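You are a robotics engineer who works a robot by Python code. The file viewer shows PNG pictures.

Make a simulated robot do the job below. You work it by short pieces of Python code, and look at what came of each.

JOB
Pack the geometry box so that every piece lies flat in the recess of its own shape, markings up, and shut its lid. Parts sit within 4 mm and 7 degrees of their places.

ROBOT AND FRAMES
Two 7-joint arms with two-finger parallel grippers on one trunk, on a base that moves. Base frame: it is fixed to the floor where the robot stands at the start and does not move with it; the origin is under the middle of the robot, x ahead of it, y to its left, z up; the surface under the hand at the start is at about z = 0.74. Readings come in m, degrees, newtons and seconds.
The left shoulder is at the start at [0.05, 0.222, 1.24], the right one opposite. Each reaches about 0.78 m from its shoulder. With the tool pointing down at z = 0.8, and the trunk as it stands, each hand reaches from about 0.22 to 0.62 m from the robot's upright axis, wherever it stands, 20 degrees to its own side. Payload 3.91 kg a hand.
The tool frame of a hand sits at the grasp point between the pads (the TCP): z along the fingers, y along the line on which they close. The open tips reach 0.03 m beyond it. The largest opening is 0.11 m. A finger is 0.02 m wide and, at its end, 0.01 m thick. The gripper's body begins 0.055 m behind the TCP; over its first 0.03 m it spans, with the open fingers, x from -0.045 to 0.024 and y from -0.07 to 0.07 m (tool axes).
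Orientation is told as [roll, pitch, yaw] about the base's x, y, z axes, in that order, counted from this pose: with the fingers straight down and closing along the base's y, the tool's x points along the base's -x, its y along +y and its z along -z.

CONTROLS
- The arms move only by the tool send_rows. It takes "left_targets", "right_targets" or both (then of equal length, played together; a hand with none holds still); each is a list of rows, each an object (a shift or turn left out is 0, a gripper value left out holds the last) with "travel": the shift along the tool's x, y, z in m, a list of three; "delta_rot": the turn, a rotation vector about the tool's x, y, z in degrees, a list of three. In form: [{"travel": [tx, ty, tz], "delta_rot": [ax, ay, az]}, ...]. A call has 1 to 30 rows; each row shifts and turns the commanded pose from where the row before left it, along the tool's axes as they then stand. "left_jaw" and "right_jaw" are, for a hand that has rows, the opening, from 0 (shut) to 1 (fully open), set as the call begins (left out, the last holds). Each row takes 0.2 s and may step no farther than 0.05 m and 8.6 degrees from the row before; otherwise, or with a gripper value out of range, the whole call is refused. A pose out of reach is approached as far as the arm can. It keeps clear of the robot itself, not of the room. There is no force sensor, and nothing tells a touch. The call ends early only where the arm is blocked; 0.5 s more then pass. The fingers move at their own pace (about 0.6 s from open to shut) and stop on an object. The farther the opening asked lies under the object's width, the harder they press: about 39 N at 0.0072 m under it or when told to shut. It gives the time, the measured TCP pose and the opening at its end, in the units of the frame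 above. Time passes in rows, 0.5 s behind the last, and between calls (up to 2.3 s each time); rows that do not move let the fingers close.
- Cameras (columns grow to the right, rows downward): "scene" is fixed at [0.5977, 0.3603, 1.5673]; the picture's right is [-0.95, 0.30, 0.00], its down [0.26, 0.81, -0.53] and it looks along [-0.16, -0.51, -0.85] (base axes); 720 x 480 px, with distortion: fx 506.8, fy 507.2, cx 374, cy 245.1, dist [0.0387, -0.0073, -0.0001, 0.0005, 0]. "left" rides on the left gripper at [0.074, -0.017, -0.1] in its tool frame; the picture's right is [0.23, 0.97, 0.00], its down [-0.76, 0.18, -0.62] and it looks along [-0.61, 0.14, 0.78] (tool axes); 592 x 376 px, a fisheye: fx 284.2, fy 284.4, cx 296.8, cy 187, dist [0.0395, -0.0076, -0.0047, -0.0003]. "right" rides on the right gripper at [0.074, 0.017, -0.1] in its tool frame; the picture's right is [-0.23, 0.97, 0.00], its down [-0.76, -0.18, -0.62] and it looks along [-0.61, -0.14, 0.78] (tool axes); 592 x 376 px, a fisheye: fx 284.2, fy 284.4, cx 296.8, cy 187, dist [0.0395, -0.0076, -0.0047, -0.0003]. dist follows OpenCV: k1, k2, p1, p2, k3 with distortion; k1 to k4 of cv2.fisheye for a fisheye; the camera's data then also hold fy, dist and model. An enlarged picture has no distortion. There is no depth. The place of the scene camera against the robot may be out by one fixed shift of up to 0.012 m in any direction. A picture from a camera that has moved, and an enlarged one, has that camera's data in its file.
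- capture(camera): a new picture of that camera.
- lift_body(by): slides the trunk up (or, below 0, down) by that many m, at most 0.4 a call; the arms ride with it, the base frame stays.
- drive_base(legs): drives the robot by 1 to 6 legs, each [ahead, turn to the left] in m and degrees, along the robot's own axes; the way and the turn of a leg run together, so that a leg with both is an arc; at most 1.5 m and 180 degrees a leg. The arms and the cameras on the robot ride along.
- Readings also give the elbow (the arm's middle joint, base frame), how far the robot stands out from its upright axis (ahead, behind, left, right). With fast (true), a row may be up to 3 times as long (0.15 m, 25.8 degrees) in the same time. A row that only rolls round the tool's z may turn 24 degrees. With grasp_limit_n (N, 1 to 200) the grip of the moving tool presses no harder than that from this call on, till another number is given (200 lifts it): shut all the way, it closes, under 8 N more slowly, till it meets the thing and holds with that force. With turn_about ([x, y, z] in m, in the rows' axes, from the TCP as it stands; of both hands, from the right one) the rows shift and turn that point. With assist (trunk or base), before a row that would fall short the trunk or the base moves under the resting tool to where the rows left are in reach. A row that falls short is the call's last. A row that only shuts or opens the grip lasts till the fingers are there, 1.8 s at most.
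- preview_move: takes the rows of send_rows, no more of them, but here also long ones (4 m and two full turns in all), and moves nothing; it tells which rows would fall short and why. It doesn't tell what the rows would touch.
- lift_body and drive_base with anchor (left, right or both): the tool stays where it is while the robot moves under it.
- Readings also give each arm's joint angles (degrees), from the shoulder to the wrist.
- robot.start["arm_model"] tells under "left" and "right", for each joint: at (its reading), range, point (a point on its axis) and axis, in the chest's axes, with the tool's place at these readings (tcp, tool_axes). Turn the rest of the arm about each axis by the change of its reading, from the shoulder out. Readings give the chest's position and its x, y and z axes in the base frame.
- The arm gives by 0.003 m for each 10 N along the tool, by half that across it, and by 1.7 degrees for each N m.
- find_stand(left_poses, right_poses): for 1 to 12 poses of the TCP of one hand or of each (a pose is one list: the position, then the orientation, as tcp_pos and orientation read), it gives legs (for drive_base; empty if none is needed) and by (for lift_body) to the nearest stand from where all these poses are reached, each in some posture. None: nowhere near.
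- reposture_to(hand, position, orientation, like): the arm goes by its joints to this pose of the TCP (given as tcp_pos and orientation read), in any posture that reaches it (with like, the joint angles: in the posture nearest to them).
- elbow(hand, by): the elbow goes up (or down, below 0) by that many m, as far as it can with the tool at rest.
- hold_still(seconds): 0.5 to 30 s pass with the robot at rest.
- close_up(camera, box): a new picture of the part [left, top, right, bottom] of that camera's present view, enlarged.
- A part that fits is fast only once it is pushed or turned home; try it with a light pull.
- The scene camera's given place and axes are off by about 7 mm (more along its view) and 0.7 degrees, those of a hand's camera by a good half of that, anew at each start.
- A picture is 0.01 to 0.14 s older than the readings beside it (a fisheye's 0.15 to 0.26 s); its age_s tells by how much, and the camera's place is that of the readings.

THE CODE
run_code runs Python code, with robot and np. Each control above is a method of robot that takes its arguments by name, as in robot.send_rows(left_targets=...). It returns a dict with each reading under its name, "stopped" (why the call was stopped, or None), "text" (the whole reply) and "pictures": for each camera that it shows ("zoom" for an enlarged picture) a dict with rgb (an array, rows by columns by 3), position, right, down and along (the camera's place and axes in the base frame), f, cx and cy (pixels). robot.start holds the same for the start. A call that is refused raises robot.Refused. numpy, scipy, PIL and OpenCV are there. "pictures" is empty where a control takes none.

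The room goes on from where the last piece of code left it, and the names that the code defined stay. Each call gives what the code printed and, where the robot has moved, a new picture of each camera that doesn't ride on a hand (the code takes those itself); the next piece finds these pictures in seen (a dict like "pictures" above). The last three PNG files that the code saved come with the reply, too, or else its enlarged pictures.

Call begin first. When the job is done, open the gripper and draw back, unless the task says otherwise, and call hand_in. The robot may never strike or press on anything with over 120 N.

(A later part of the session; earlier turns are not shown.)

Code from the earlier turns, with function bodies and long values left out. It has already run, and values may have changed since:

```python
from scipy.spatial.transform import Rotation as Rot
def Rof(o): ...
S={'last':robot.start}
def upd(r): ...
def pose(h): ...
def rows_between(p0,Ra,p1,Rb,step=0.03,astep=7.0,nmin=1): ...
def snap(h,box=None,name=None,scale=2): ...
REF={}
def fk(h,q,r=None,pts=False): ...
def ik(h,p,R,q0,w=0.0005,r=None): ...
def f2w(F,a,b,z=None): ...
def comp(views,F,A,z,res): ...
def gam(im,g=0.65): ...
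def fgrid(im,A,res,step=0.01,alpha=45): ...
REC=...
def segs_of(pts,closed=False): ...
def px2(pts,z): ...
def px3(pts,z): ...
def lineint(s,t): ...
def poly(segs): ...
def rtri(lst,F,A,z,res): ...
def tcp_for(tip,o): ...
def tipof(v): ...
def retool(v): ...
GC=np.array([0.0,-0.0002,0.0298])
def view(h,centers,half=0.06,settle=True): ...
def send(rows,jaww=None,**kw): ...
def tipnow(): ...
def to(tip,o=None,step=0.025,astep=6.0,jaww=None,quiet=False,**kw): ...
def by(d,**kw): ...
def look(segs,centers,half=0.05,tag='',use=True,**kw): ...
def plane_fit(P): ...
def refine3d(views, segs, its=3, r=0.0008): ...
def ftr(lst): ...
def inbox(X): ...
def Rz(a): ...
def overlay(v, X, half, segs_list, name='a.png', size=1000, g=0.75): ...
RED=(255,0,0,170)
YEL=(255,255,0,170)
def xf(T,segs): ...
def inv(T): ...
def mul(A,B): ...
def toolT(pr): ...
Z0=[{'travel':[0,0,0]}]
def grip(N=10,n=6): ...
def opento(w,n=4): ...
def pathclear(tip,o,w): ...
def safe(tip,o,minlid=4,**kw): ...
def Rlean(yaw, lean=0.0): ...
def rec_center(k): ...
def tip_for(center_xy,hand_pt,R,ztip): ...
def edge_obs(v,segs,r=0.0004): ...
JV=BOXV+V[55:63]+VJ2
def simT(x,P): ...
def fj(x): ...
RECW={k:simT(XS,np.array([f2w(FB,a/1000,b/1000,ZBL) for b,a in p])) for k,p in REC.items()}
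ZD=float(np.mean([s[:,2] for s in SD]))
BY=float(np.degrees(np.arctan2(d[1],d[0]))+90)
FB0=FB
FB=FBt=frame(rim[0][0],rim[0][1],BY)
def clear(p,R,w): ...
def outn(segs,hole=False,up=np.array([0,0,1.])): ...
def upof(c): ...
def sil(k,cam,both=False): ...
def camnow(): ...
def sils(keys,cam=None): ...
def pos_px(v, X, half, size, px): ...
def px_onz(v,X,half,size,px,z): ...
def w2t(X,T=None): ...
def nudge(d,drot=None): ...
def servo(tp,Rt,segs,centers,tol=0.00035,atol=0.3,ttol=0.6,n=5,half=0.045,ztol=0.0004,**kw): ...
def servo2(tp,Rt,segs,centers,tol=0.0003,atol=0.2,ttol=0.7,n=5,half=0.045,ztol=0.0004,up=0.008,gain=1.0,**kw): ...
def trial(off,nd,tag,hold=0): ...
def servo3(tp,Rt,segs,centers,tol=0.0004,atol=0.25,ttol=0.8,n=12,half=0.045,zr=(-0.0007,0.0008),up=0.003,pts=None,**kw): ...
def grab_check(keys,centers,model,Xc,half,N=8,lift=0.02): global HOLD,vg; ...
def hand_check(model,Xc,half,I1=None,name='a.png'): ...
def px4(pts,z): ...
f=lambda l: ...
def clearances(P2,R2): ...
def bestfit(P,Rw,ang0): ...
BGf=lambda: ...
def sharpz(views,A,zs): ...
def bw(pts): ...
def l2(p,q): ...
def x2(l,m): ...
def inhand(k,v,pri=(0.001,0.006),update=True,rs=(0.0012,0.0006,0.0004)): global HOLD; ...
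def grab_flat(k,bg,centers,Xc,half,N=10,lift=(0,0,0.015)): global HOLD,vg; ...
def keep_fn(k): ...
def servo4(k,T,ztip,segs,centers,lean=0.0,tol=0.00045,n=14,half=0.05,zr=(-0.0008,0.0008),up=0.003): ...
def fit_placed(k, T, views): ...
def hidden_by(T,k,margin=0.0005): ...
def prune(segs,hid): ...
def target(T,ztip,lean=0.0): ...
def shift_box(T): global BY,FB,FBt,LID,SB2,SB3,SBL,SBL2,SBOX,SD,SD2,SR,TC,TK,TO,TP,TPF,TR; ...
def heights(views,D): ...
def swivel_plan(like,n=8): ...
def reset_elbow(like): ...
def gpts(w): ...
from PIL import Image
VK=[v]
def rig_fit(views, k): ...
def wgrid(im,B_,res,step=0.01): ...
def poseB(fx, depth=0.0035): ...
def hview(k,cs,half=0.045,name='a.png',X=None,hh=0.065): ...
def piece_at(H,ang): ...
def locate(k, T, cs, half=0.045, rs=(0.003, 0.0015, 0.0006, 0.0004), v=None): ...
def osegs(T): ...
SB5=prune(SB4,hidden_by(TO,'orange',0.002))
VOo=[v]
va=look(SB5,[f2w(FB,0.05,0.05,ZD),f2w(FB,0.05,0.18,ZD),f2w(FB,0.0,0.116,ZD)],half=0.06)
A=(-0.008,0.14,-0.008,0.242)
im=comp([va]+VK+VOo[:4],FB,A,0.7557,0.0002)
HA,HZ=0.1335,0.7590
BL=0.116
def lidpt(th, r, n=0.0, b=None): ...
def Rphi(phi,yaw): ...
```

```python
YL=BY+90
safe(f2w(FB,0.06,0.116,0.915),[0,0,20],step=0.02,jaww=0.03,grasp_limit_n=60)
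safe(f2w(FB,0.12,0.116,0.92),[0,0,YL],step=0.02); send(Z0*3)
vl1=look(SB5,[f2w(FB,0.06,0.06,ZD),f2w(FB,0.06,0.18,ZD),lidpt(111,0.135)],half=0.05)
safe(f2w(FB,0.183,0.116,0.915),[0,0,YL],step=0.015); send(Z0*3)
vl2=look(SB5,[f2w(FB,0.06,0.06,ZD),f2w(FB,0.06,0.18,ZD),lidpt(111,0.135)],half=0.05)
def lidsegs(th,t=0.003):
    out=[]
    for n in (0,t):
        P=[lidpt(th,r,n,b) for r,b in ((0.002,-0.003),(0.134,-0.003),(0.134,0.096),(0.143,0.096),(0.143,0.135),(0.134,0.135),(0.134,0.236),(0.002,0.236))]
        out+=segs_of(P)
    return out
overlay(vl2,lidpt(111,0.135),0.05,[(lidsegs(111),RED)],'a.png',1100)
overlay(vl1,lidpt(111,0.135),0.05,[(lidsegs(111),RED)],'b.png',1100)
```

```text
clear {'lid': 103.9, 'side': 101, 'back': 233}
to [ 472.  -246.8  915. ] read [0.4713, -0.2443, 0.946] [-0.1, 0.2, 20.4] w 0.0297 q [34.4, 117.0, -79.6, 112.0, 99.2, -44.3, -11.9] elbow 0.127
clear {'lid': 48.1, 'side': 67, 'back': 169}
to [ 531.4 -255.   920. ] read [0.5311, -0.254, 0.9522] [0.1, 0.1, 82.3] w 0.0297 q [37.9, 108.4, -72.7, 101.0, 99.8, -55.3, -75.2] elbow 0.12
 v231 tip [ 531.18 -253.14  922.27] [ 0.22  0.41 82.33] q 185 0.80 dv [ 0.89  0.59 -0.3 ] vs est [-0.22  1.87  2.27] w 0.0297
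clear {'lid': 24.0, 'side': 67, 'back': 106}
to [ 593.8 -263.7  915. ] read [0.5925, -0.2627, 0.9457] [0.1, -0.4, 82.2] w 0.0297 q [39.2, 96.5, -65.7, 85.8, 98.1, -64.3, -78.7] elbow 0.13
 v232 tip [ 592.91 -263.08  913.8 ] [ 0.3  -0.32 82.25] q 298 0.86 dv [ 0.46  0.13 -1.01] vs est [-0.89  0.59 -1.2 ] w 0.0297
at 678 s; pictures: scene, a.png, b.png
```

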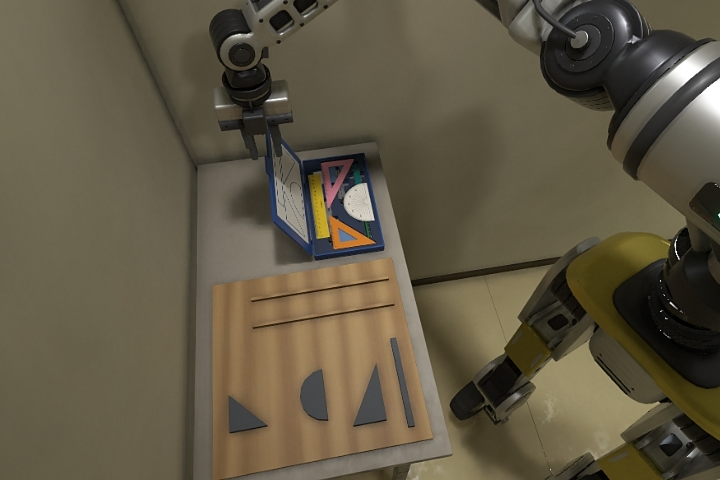

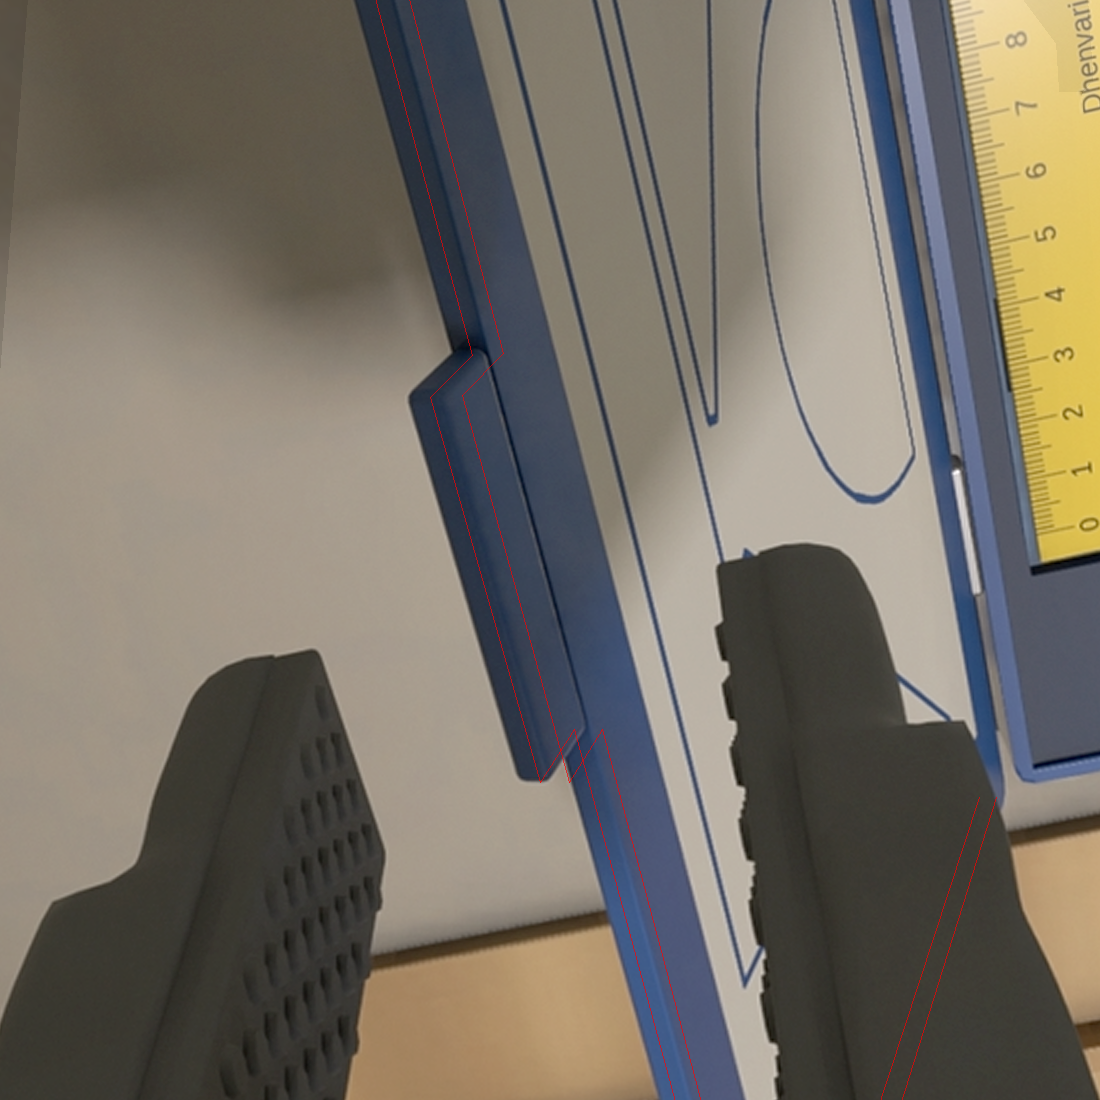

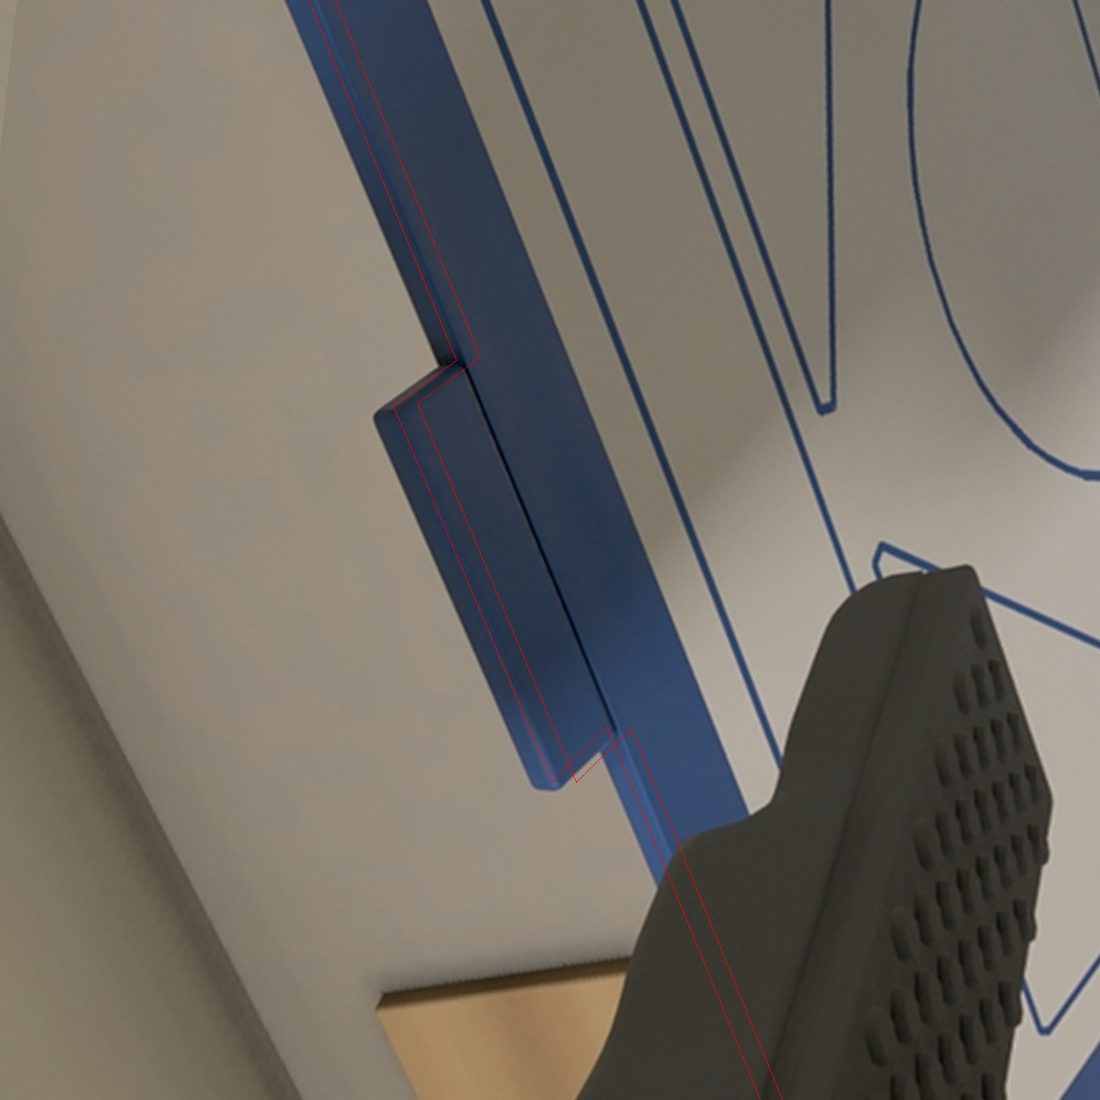

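```python
def lpose(th,phi,ins=0.009,off=0.0):
    R=Rphi(phi,YL); return lidpt(th,0.135,0.0015+off)+R[:,2]*ins,R
def arc(a,b,n,jaww=None,**kw):
    rows=[]; p,R=S['est']
    for t in np.linspace(0,1,n+1)[1:]:
        x=np.array(a,float)*(1-t)+np.array(b,float)*t; tip,R1=lpose(*x); p1=tip-R1@GC
        rows+=rows_between(p,R,p1,R1,0.02,6); p,R=p1,R1
    r=send(rows+Z0*2,jaww,**kw); print('arc',b,r['right_tcp_pos'],r['right_orientation'],r['right_grip_width'],r['right_joint angles'],r['right_elbow']); return r
CL2=[f2w(FB,0.04,0.06,ZD),f2w(FB,0.04,0.17,ZD)]
def lidview(th,name='a.png',half=0.06,use=False):
    def keep(P):
        c=camnow(); n=lidpt(th,0,1)-lidpt(th,0); o=lidpt(th,0); t=((o-c)@n)/((P-c)@n); X=c+(P-c)*t[:,None]; r=(X-o)@(lidpt(th,1)-o)
        return ~((t>0)&(t<1)&(r<0.15))
    v=look(SB5,CL2+[lidpt(th,0.135)],half=0.05,use=use,keep=keep)
    overlay(v,lidpt(th,0.135),half,[(lidsegs(th),RED),(SB5,YEL)],name,1100); return v
tp,R=lpose(111.9,-6)
to(tp-R[:,2]*0.022,R,step=0.008); to(tp,R,step=0.006); opento(0.016,n=3)
v=lidview(111.9,'b.png',use=True)
arc((111.9,-6),(96,-3),8)
v=lidview(96)
```

```text
to [ 597.4 -264.2  896.6] read [0.6022, -0.2646, 0.9252] [5.4, 0.1, 81.7] w 0.0297 q [39.7, 89.4, -63.9, 77.4, 96.2, -71.6, -80.5] elbow 0.136
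to [ 595.1 -263.8  874.7] read [0.5991, -0.2652, 0.905] [5.4, 0.1, 81.7] w 0.0297 q [37.9, 87.8, -65.1, 75.8, 96.3, -68.5, -80.9] elbow 0.141
open 0.0155
 v233 tip [ 593.05 -261.77  871.7 ] [ 5.4  -0.05 81.73] q 242 0.88 dv [-2.45  2.46 -3.06] vs est [-2.04  2.08 -3.05] w 0.0155
!! off by 0.0067 0.3 clock: 683.9
left_tcp_pos: [0.4169, 0.5572, 1.0032]
left_orientation: [-0.2, 0.2, 145.3]
left_grip_width: 0.1102
left_joint angles: [59.8, 65.6, -66.6, 127.7, -102.3, 93.7, 9.5]
left_elbow: [0.1962, 0.7459, 1.1768]
right_tcp_pos: [0.565, -0.2625, 0.9181]
right_orientation: [3.2, 0.2, 82.1]
right_grip_width: 0.0155
right_joint angles: [35.1, 97.3, -68.4, 87.6, 99.3, -60.4, -78.3]
right_elbow: [0.3302, -0.2641, 1.2596]
right joints allow a turn about the tool's z of: [250.0, -90.0]
trunk travel left (down, up): [-0.484, -0.001]
robot x, y, heading: [0.1528, 0.2295, 14.9]
stands out: [0.426, 0.293, 0.552, 0.671]
chest position: [0.1527, 0.2281, 1.2401]
chest axes: [[0.9663, 0.2576, -0.0001], [-0.2576, 0.9663, 0.0], [0.0001, 0.0, 1.0]]
Traceback (most recent call last):
  File "code129", line 20, in <module>
    arc((111.9,-6),(96,-3),8)
    ~~~^^^^^^^^^^^^^^^^^^^^^^
  File "code129", line 9, in arc
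    r=send(rows+Z0*2,jaww,**kw); print('arc',b,r['right_tcp_pos'],r['right_orientation'],r['right_grip_width'],r['right_joint angles'],r['right_elbow']); return r
  File "code41", line 32, in send
    print('!! off by',round(e,4),round(ea,1),r['text']); S['est']=(pm,Rm_); raise RuntimeError('move fell short')
                                                                            ^^^^^^^^^^^^^^^^^^^^^^^^^^^^^^^^^^^^^
RuntimeError: move fell short
at 684 s; pictures: scene, b.png
```

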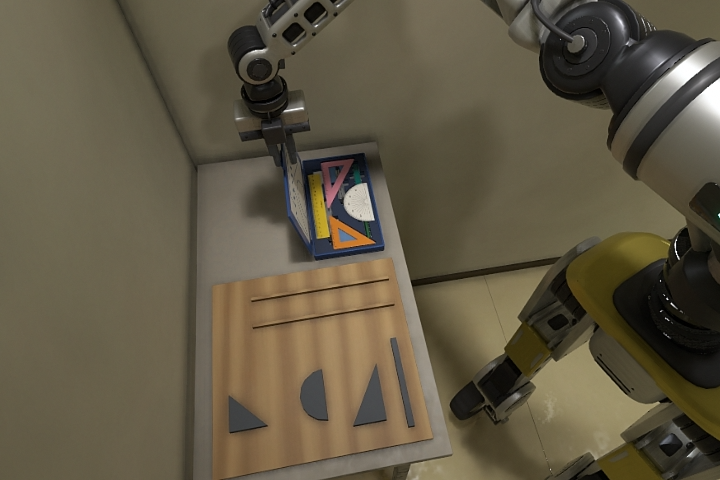

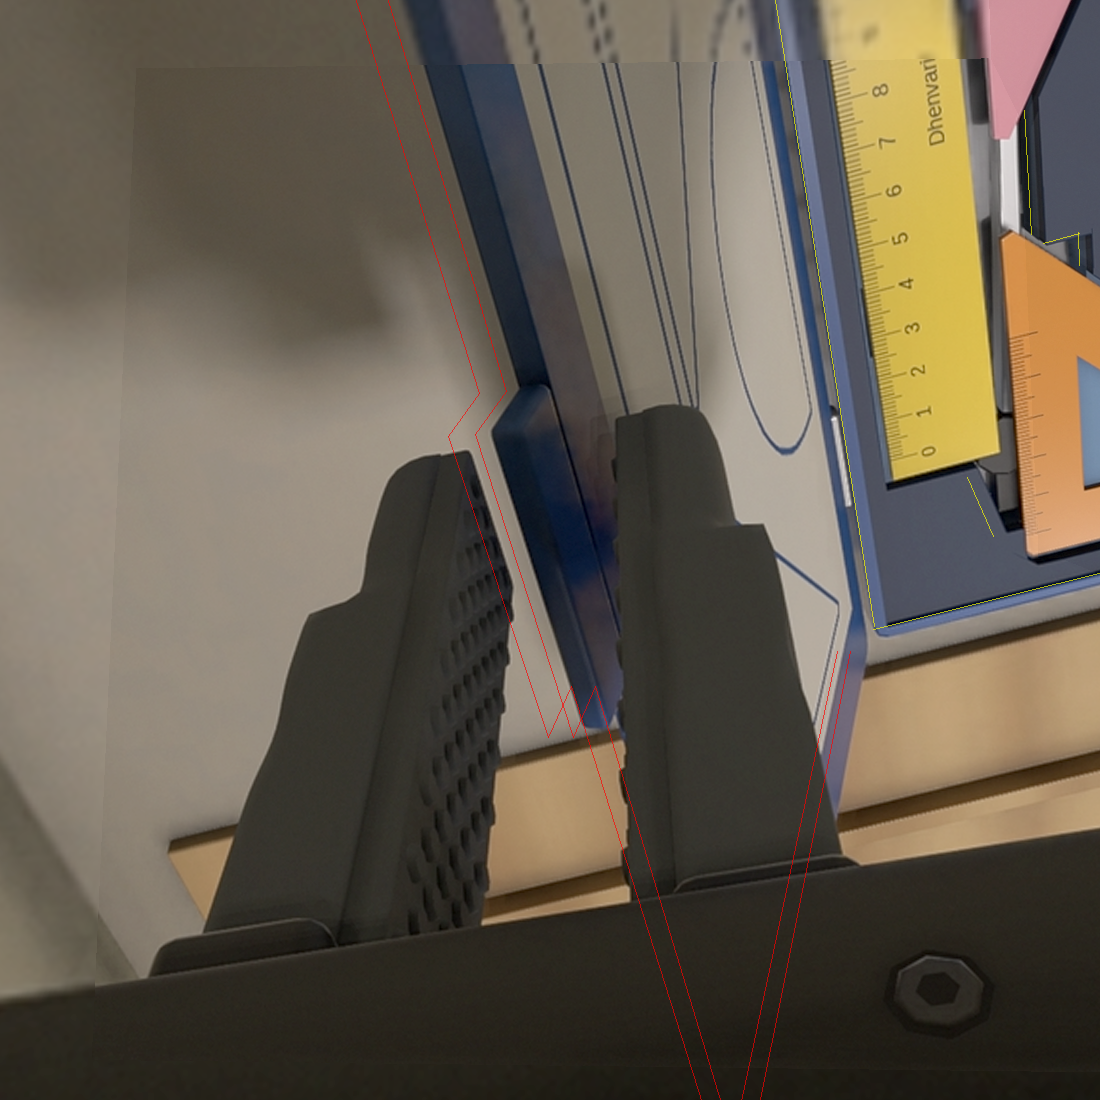

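```python
upd(robot.hold_still(seconds=0.5)); S['est']=pose('right'); print(inbox(tipnow()[0]), inbox(lpose(96,-3)[0]))
v=lidview(98,'a.png',half=0.09)
v['dv']=np.zeros(6); overlay(v,f2w(FB,0.08,0.11,ZD),0.14,[(lidsegs(98),RED),(SB5,YEL)],'b.png',1300)
```

```text
[119.  152.8 888.3] [116.  148.6 884.1]
 v234 tip [ 563.53 -262.46  887.26] [ 3.22 -0.07 82.09] q 300 0.84 dv [ 0.17 -0.03 -2.  ] vs est [ 0.09  0.04 -1.07] w 0.0155
at 685 s; pictures: scene, a.png, b.png
```

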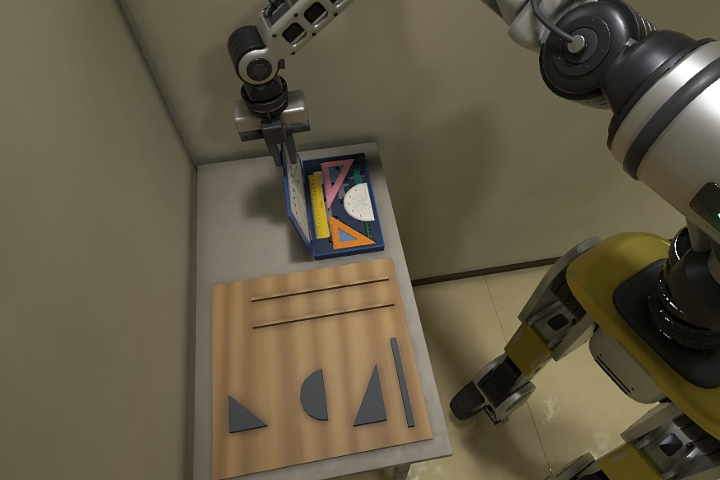

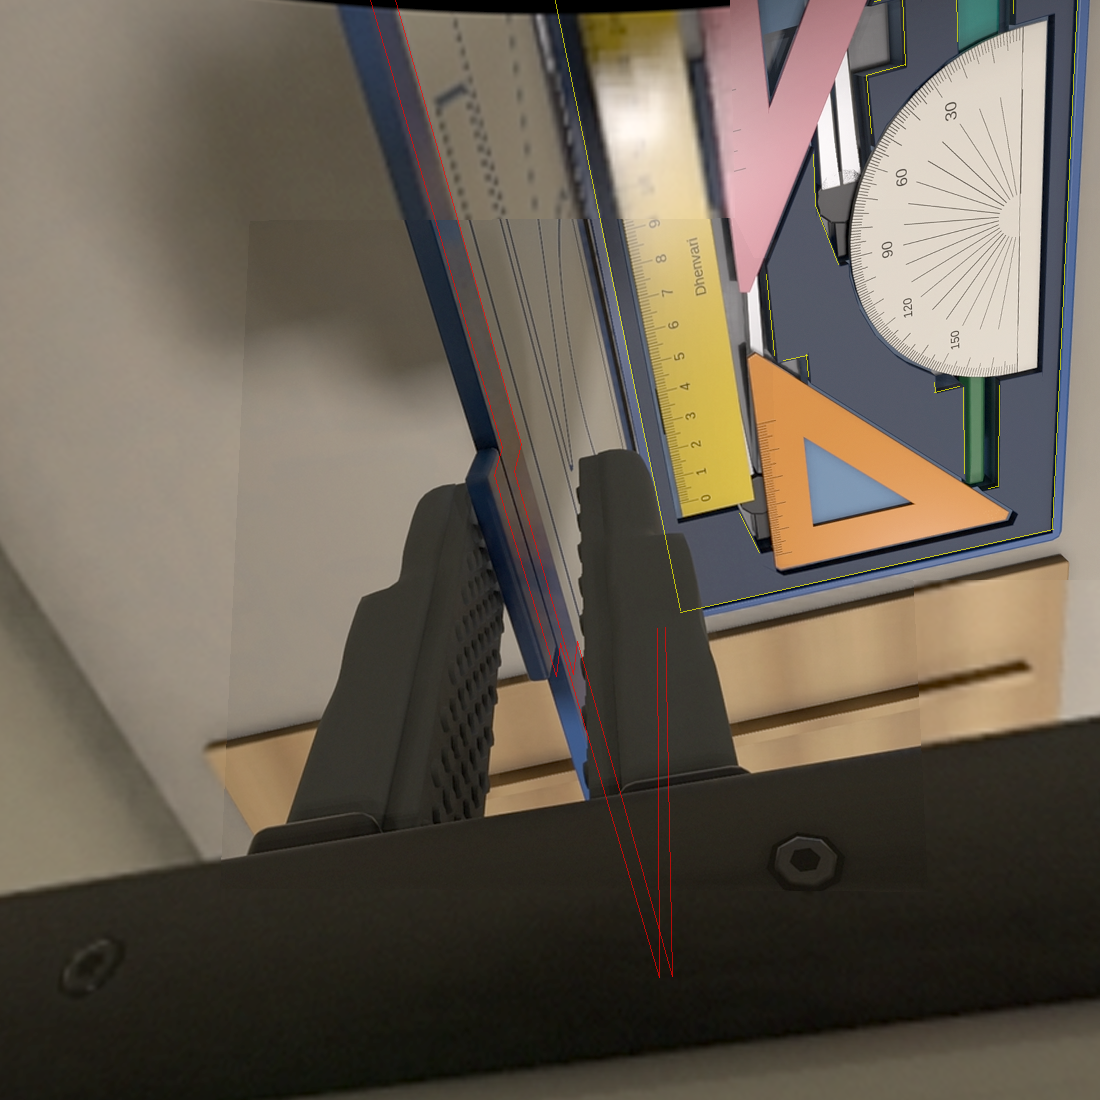

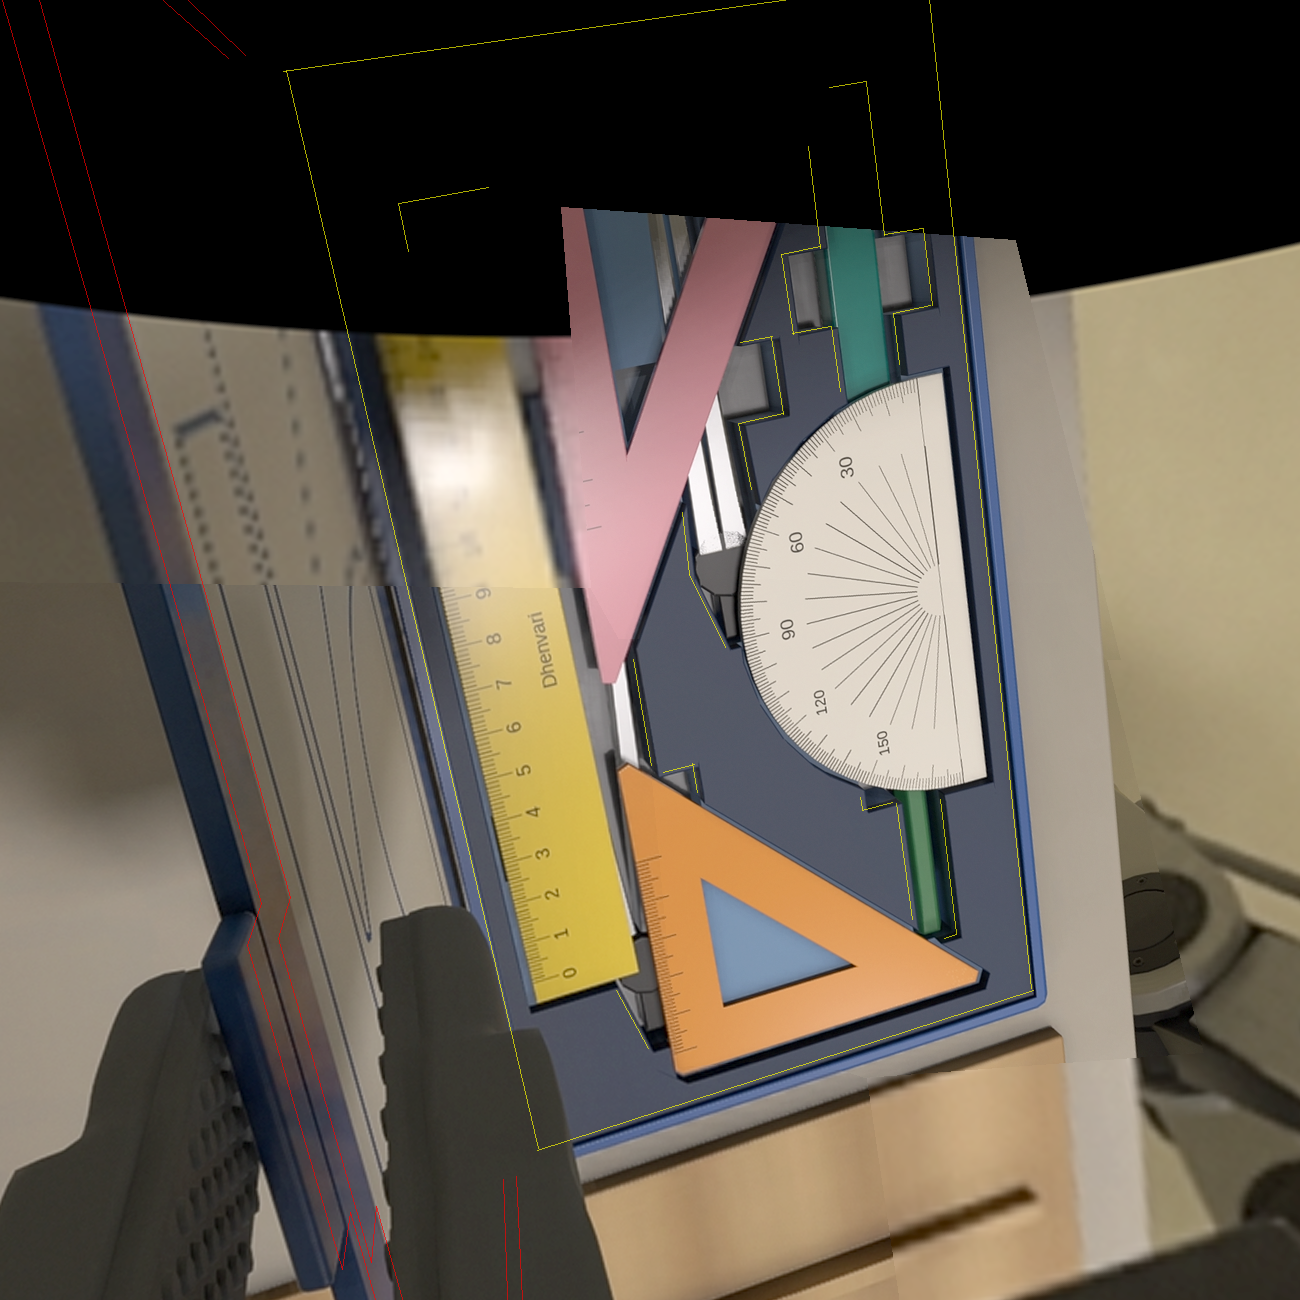

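```python
arc((97,-3),(80,5),8)
arc((80,5),(62,18),9)
v=lidview(64,'a.png',half=0.06)
```

```text
arc (80, 5) [0.52, -0.2527, 0.9112] [-4.9, -0.3, 82.0] 0.0155 [35.9, 107.1, -80.3, 102.4, 95.4, -40.9, -72.0] [0.2958, -0.2641, 1.3018]
arc (62, 18) [0.4771, -0.2469, 0.8973] [-17.9, -0.3, 82.0] 0.0155 [37.5, 114.1, -96.4, 114.1, 62.9, -16.4, -44.3] [0.2665, -0.2598, 1.3258]
 v235 tip [ 486.08 -247.76  868.52] [-17.89  -0.22  82.04] q 280 0.76 dv [ 1.08  0.29 -0.43] vs est [ 0.02  0.96 -1.82] w 0.0155
at 690 s; pictures: scene, a.png
```

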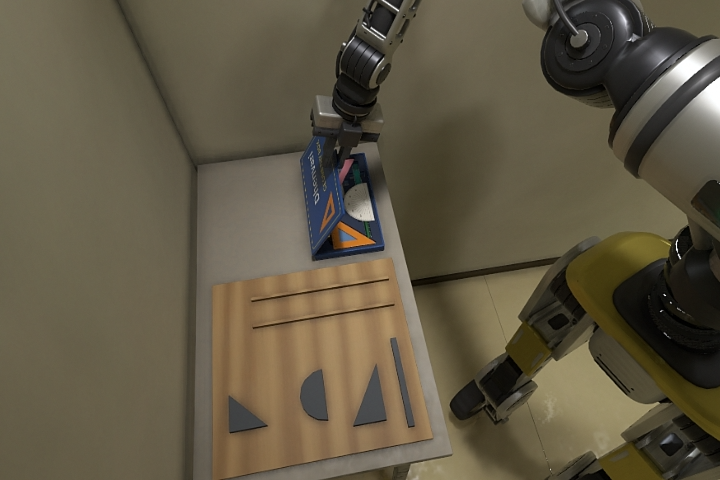

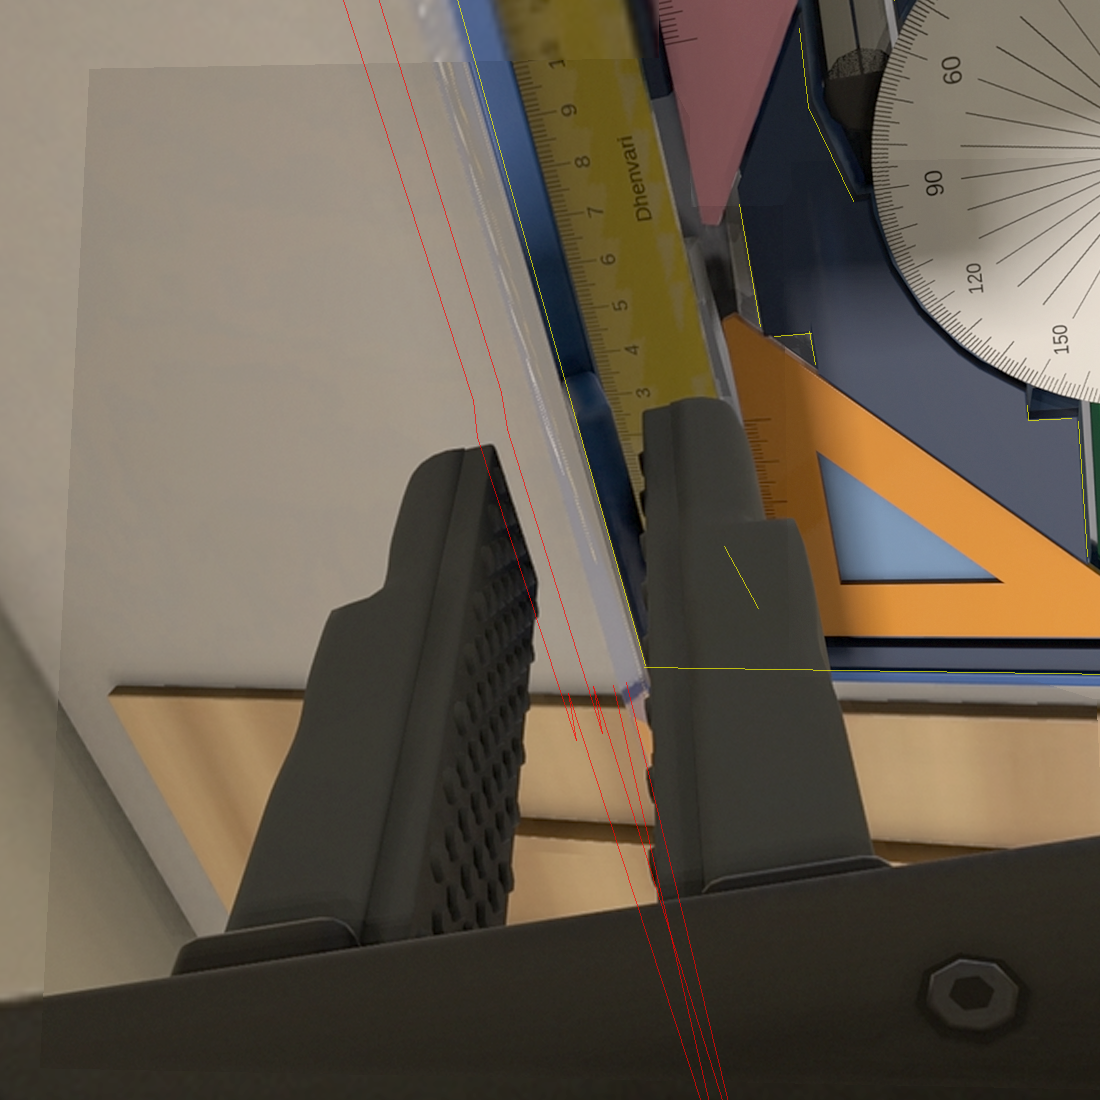

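```python
def fpose(th,phi,ins,w):
    R=Rphi(phi,YL); return lidpt(th,0.143,0.0)-R[:,1]*(w/2)+R[:,2]*ins,R
def frows(keys,ns):
    rows=[]; p,R=S['est']
    for a,b,n in zip(keys[:-1],keys[1:],ns):
        for t in np.linspace(0,1,n+1)[1:]:
            x=np.array(a,float)*(1-t)+np.array(b,float)*t; tip,R1=fpose(*x); p1=tip-R1@GC
            rows+=rows_between(p,R,p1,R1,0.045,8); p,R=p1,R1
    return rows
t,R=tipnow(); print(R[:,1]@np.r_[FB[1],0])
for th in (58,59,60,61,62): print(th,np.round(R.T@(lidpt(th,0.143)-t)*1000,1))
for ph in (20,25,30,35):
    keys=[(59.5,18,0.016,0.045),(40,min(ph,24),0.014,0.045),(20,ph,0.012,0.045),(5,ph,0.010,0.045)]
    r=robot.preview_move(right_targets=frows(keys,[6,6,6])); print(ph,r['text'][:600])
    q=np.array(S['last']['right_joint angles'])
    for k in keys:
        tip,R1=fpose(*k); q,e=ik('right',tip-R1@GC,R1,q); print('   ',k[:2],np.round(q),round(e,3),np.round(fk('right',q,pts=True)[2][3],3))
```

```text
-0.9510565162951535
58 [ -0.   12.6 -14.5]
59 [  0.   10.2 -15.1]
60 [  0.    7.8 -15.7]
61 [ -0.    5.3 -16.2]
62 [  0.    2.9 -16.6]
20 every row is in reach
    (59.5, 18) [ 36. 113. -93. 113.  69. -18. -49.] 0.0 [ 0.272 -0.259  1.323]
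    (40, 20) [  56.  115. -116.  115.   46.  -17.  -35.] 0.0 [ 0.236 -0.265  1.296]
    (20, 20) [  74.  115. -136.  111.   32.  -17.  -29.] 0.0 [ 0.219 -0.268  1.259]
    (5, 20) [  74.  106. -145.  106.   -3.  -15.   11.] 0.001 [ 0.261 -0.271  1.247]
25 every row is in reach
    (59.5, 18) [ 36. 113. -93. 113.  69. -18. -49.] 0.0 [ 0.272 -0.259  1.323]
    (40, 24) [  68.  119. -125.  116.   40.  -18.  -36.] 0.0 [ 0.204 -0.264  1.28 ]
    (20, 25) [  85.  123. -143.  112.   29.  -18.  -35.] 0.0 [ 0.176 -0.26   1.238]
    (5, 25) [  68.  104. -145.  107.  -35.  -20.   45.] 0.001 [ 0.273 -0.27   1.25 ]
30 every row is in reach
    (59.5, 18) [ 36. 113. -93. 113.  69. -18. -49.] 0.0 [ 0.272 -0.259  1.323]
    (40, 24) [  68.  119. -125.  116.   40.  -18.  -36.] 0.0 [ 0.204 -0.264  1.28 ]
    (20, 30) [  83.  122. -145.  112.   -5.  -15.   -1.] 0.001 [ 0.18  -0.261  1.245]
    (5, 30) [  62.  100. -145.  107.  -51.  -29.   62.] 0.0 [ 0.289 -0.269  1.248]
35 every row is in reach
    (59.5, 18) [ 36. 113. -93. 113.  69. -18. -49.] 0.0 [ 0.272 -0.259  1.323]
    (40, 24) [  68.  119. -125.  116.   40.  -18.  -36.] 0.0 [ 0.204 -0.264  1.28 ]
    (20, 35) [  71.  114. -145.  112.  -50.  -24.   50.] 0.001 [ 0.224 -0.268  1.262]
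    (5, 35) [  56.   97. -145.  106.  -57.  -40.   71.] 0.0 [ 0.306 -0.266  1.242]
at 690 s; pictures: scene
```

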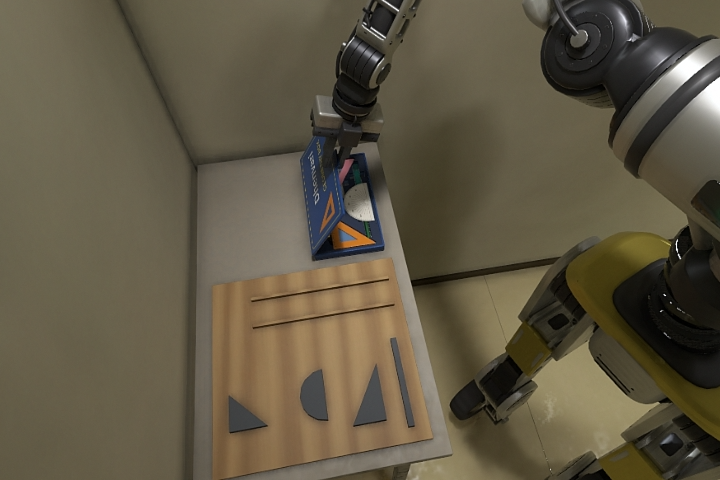

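```python
def fgo(keys,ns,**kw):
    r=send(frows(keys,ns)+Z0*2,**kw); print(keys[-1],r['right_tcp_pos'],r['right_orientation'],r['right_grip_width'],r['right_joint angles'],r['right_elbow']); return r
fgo([(60,18,0.016,0.0155),(60,18,0.016,0.04)],[7],jaww=0.04,grasp_limit_n=10)
w=S['last']['right_grip_width']
fgo([(60,18,0.016,0.04),(40,27,0.015,0.04)],[12])
v=lidview(40,'a.png',half=0.06)
snap('scene',[280,100,420,280],'b.png',1.2)
```

```text
(60, 18, 0.016, 0.04) [0.4892, -0.2479, 0.9015] [-17.9, -0.3, 82.0] 0.0398 [35.1, 113.5, -92.6, 112.8, 68.3, -17.1, -48.3] [0.2737, -0.2593, 1.3226]
(40, 27, 0.015, 0.04) [0.4469, -0.2425, 0.872] [-26.9, -0.2, 82.0] 0.0396 [70.0, 120.4, -128.1, 116.2, 26.1, -15.9, -24.5] [0.1992, -0.2603, 1.2778]
 v236 tip [ 460.64 -245.09  845.26] [-26.85  -0.04  82.03] q 158 0.78 dv [ 1.05  1.   -1.3 ] vs est [-0.02  0.1  -1.37] w 0.0396
at 695 s; pictures: scene, a.png, b.png
```

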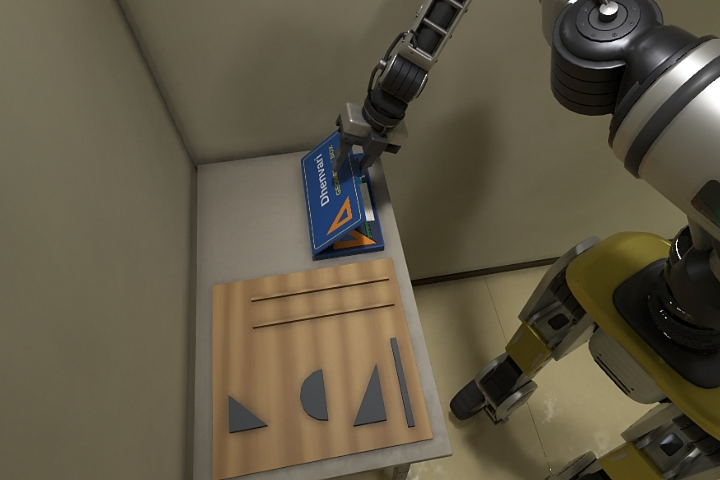

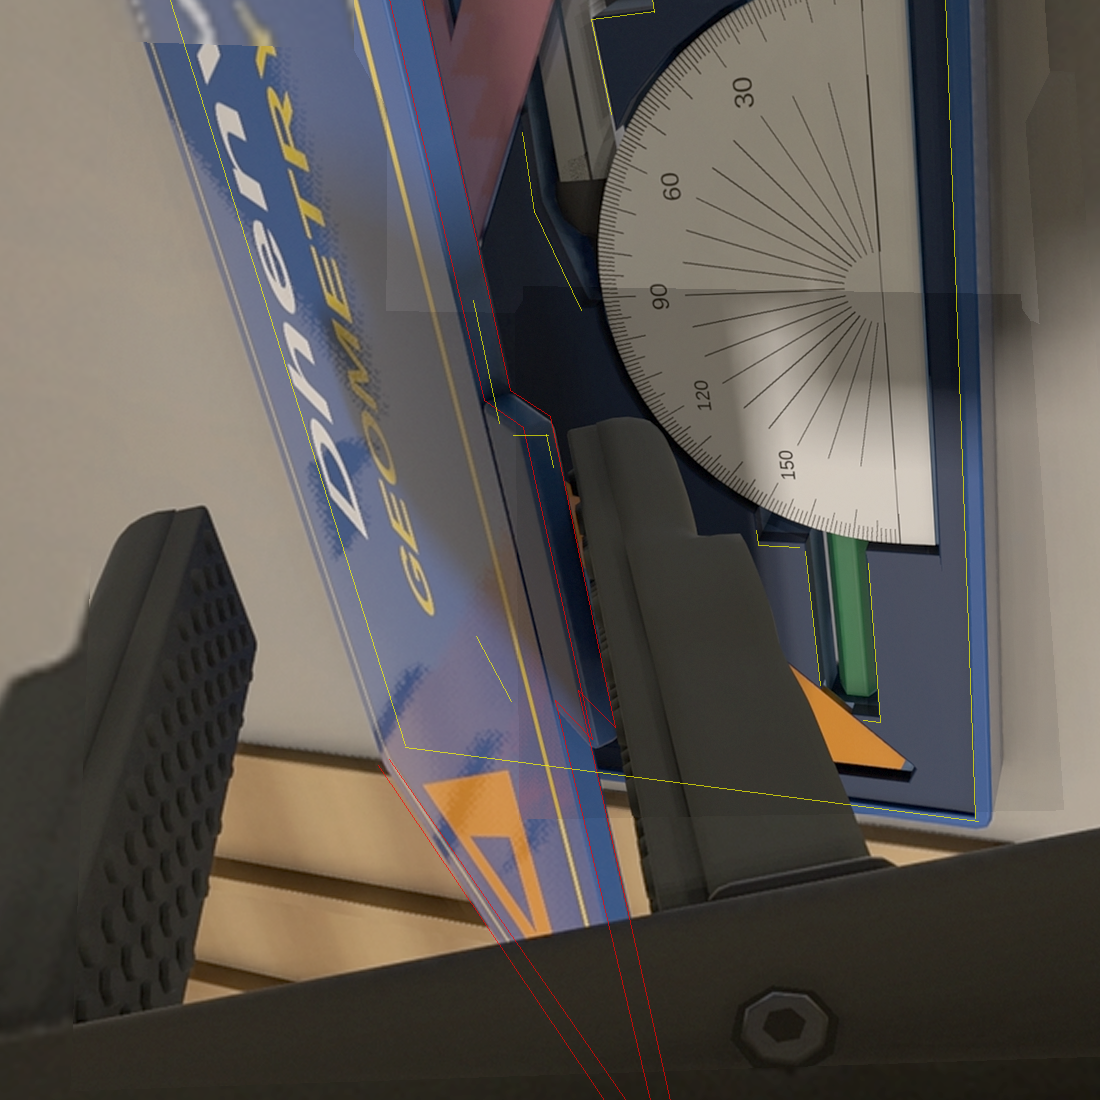

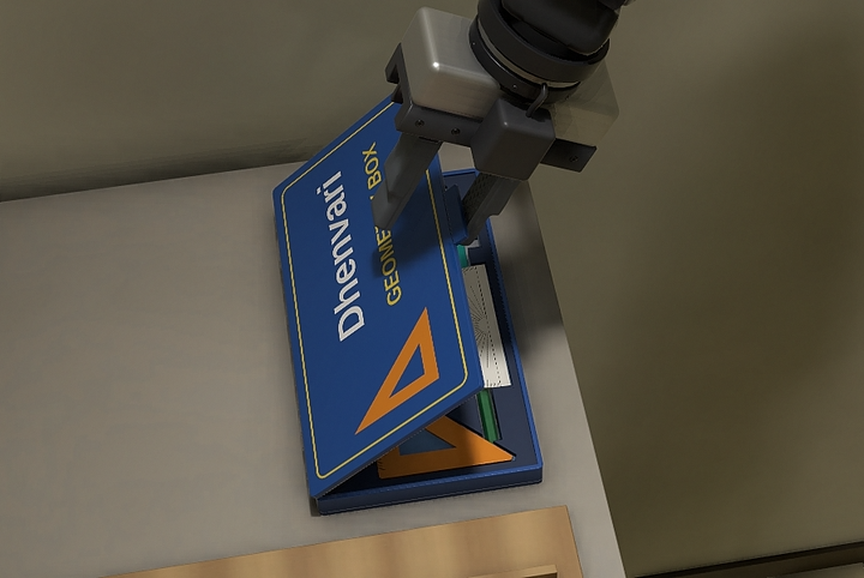

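```python
fgo([(40,27,0.015,0.04),(20,35,0.012,0.04)],[16])
v=lidview(20,'b.png',half=0.06)
fgo([(20,35,0.012,0.04),(10,35,0.010,0.04)],[8])
v=lidview(10,'a.png',half=0.06)
```

```text
(20, 35, 0.012, 0.04) [0.4154, -0.2389, 0.8324] [-35.1, -0.1, 82.1] 0.0396 [100.9, 141.9, -146.9, 111.9, 35.6, -15.8, -61.5] [0.095, -0.2148, 1.182]
 v237 tip [ 433.84 -241.28  809.13] [-35.11  -0.19  82.25] q 58 0.93 dv [ 2.63 -0.    0.75] vs est [-0.87  0.3  -0.42] w 0.0396
!! off by 0.0102 0.3 clock: 700.6
left_tcp_pos: [0.4167, 0.5573, 1.0031]
left_orientation: [-0.2, 0.2, 145.3]
left_grip_width: 0.1102
left_joint angles: [59.5, 65.6, -66.8, 127.6, -102.7, 93.3, 9.4]
left_elbow: [0.1956, 0.743, 1.1795]
right_tcp_pos: [0.4116, -0.2385, 0.8215]
right_orientation: [-35.2, -0.2, 82.1]
right_grip_width: 0.0396
right_joint angles: [105.9, 146.7, -147.0, 110.2, 44.7, -18.2, -76.1]
right_elbow: [0.0832, -0.1997, 1.1605]
right hand out of reach, approached as far as the arm can: row 5 (row 5: joint 2, 3 at its end (1 is at the shoulder); short by 0.004 m and 0.0 degrees)
right joints allow a turn about the tool's z of: [250.0, -90.0]
trunk travel left (down, up): [-0.484, -0.001]
robot x, y, heading: [0.1528, 0.2295, 14.9]
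stands out: [0.426, 0.293, 0.552, 0.581]
chest position: [0.1526, 0.2282, 1.2429]
chest axes: [[0.9663, 0.2576, 0.0001], [-0.2576, 0.9663, -0.0001], [-0.0001, 0.0001, 1.0]]
Traceback (most recent call last):
  File "code134", line 4, in <module>
    fgo([(20,35,0.012,0.04),(10,35,0.010,0.04)],[8])
    ~~~^^^^^^^^^^^^^^^^^^^^^^^^^^^^^^^^^^^^^^^^^^^^^
  File "code133", line 3, in fgo
    r=send(frows(keys,ns)+Z0*2,**kw); print(keys[-1],r['right_tcp_pos'],r['right_orientation'],r['right_grip_width'],r['right_joint angles'],r['right_elbow']); return r
  File "code41", line 32, in send
    print('!! off by',round(e,4),round(ea,1),r['text']); S['est']=(pm,Rm_); raise RuntimeError('move fell short')
                                                                            ^^^^^^^^^^^^^^^^^^^^^^^^^^^^^^^^^^^^^
RuntimeError: move fell short
at 701 s; pictures: scene, b.png
```

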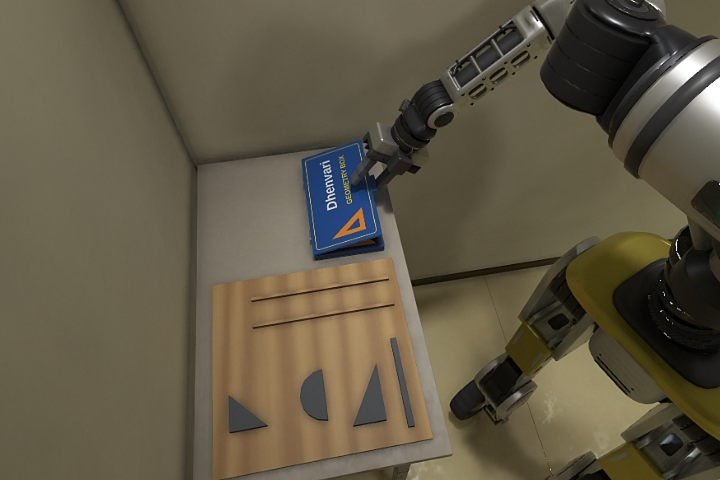

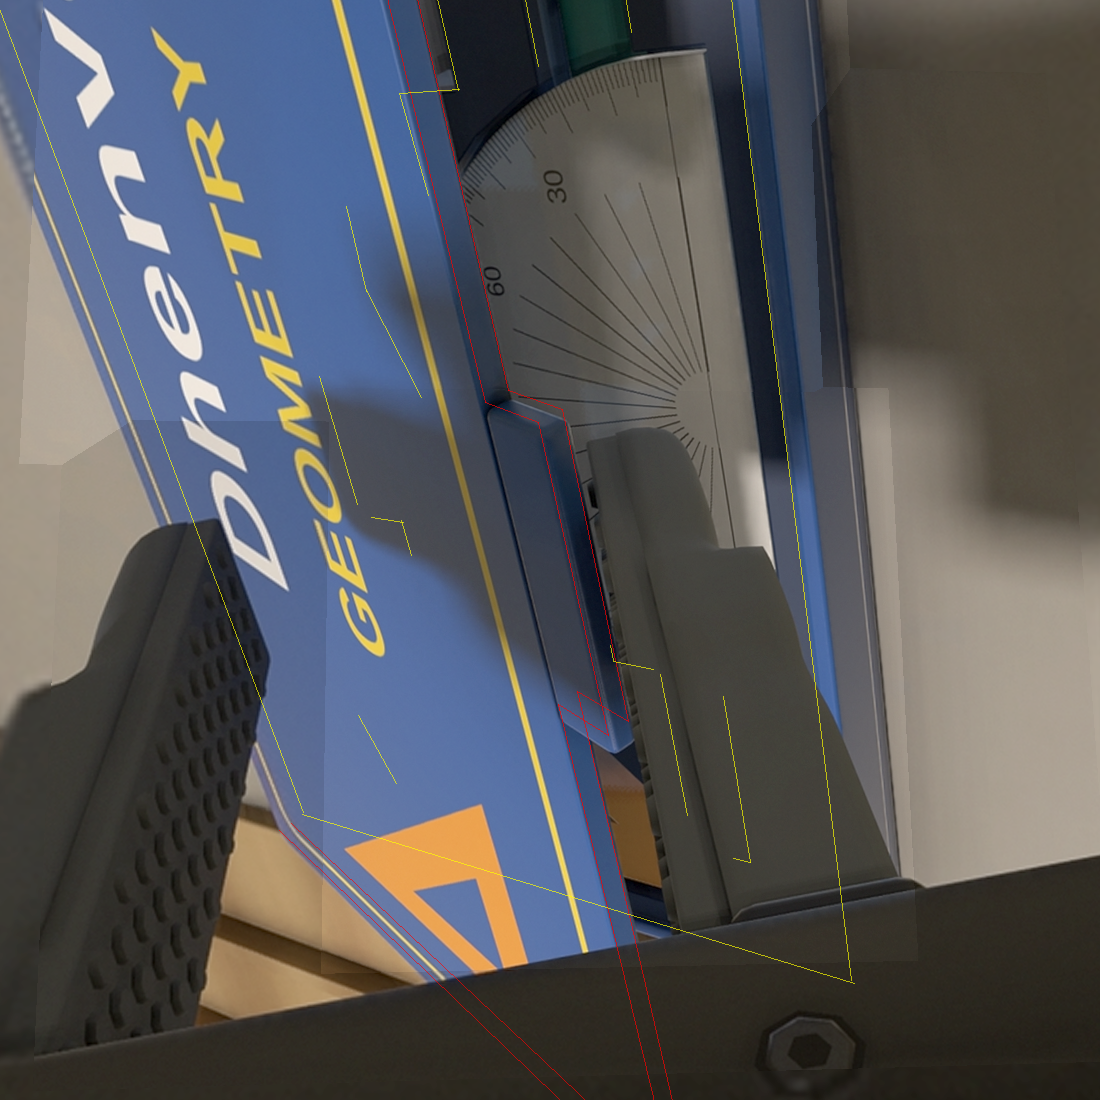

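```python
upd(robot.hold_still(seconds=0.5)); S['est']=pose('right')
t,R=tipnow()
for th in (12,13,14,15,16,17): print(th,np.round(R.T@(lidpt(th,0.143)-t)*1000,1))
for ph in (22,26,30):
    keys=[(15,35,0.011,0.04),(15,ph,0.011,0.04),(6,ph,0.008,0.04),(0,ph,0.005,0.04)]
    r=robot.preview_move(right_targets=frows(keys,[6,6,4])); print(ph,r['text'][:600])
    q=np.array(S['last']['right_joint angles'])
    for k in keys:
        tip,R1=fpose(*k); q,e=ik('right',tip-R1@GC,R1,q); print('   ',k[:2],np.round(q),round(e,3),np.round(fk('right',q,pts=True)[2][3],3))
v=lidview(15,'a.png',half=0.06)
```

```text
12 [-0.2 23.5 -6.2]
13 [-0.2 21.6 -7.9]
14 [-0.2 19.7 -9.6]
15 [ -0.2  17.8 -11.2]
16 [ -0.2  15.9 -12.8]
17 [ -0.2  14.  -14.3]
22 every row is in reach
    (15, 35) [ 104.  145. -145.  111.   51.  -20.  -80.] 1.036 [ 0.087 -0.206  1.168]
    (15, 22) [ 106.  138. -145.  111.   51.  -34.  -74.] 0.0 [ 0.117 -0.225  1.169]
    (6, 22) [ 114.  145. -145.  108.   53.  -39.  -84.] 0.471 [ 0.101 -0.202  1.133]
    (0, 22) [ 115.  145. -145.  105.   57.  -40.  -88.] 1.357 [ 0.103 -0.201  1.128]
26 right hand would fall short: row 15 (row 15: joint 2, 3 at its end (1 is at the shoulder); short by 0.004 m and 0.0 degrees; another posture of the arm reaches the last pose; with assist the robot looks for a place from which the rows are in reach)
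    (15, 35) [ 104.  145. -145.  111.   51.  -20.  -80.] 1.036 [ 0.087 -0.206  1.168]
    (15, 26) [ 107.  142. -145.  111.   49.  -31.  -76.] 0.0 [ 0.102 -0.214  1.162]
    (6, 26) [ 111.  145. -145.  108.   55.  -33.  -85.] 0.998 [ 0.096 -0.203  1.143]
    (0, 26) [ 112.  145. -145.  106.   58.  -34.  -90.] 1.886 [ 0.099 -0.203  1.138]
30 right hand would fall short: row 12, 14, 16 (row 12: joint 2, 3 at its end (1 is at the shoulder); short by 0.005 m and 0.0 degrees; another posture of the arm reaches the last pose; with assist the robot looks for a place from which the rows are in reach)
    (15, 35) [ 104.  145. -145.  111.   51.  -20.  -80.] 1.036 [ 0.087 -0.206  1.168]
    (15, 30) [ 107.  145. -145.  111.   49.  -27.  -78.] 0.18 [ 0.09  -0.205  1.158]
    (6, 30) [ 109.  145. -145.  108.   57.  -28.  -87.] 1.606 [ 0.093 -0.204  1.152]
    (0, 30) [ 110.  145. -145.  106.   61.  -29.  -91.] 2.496 [ 0.095 -0.204  1.146]
 v238 tip [ 429.84 -241.03  798.22] [-35.02  -0.16  82.26] q 68 0.93 dv [0.84 0.59 0.44] vs est [ 1.09 -0.04  1.09] w 0.0396
at 702 s; pictures: scene, a.png
```

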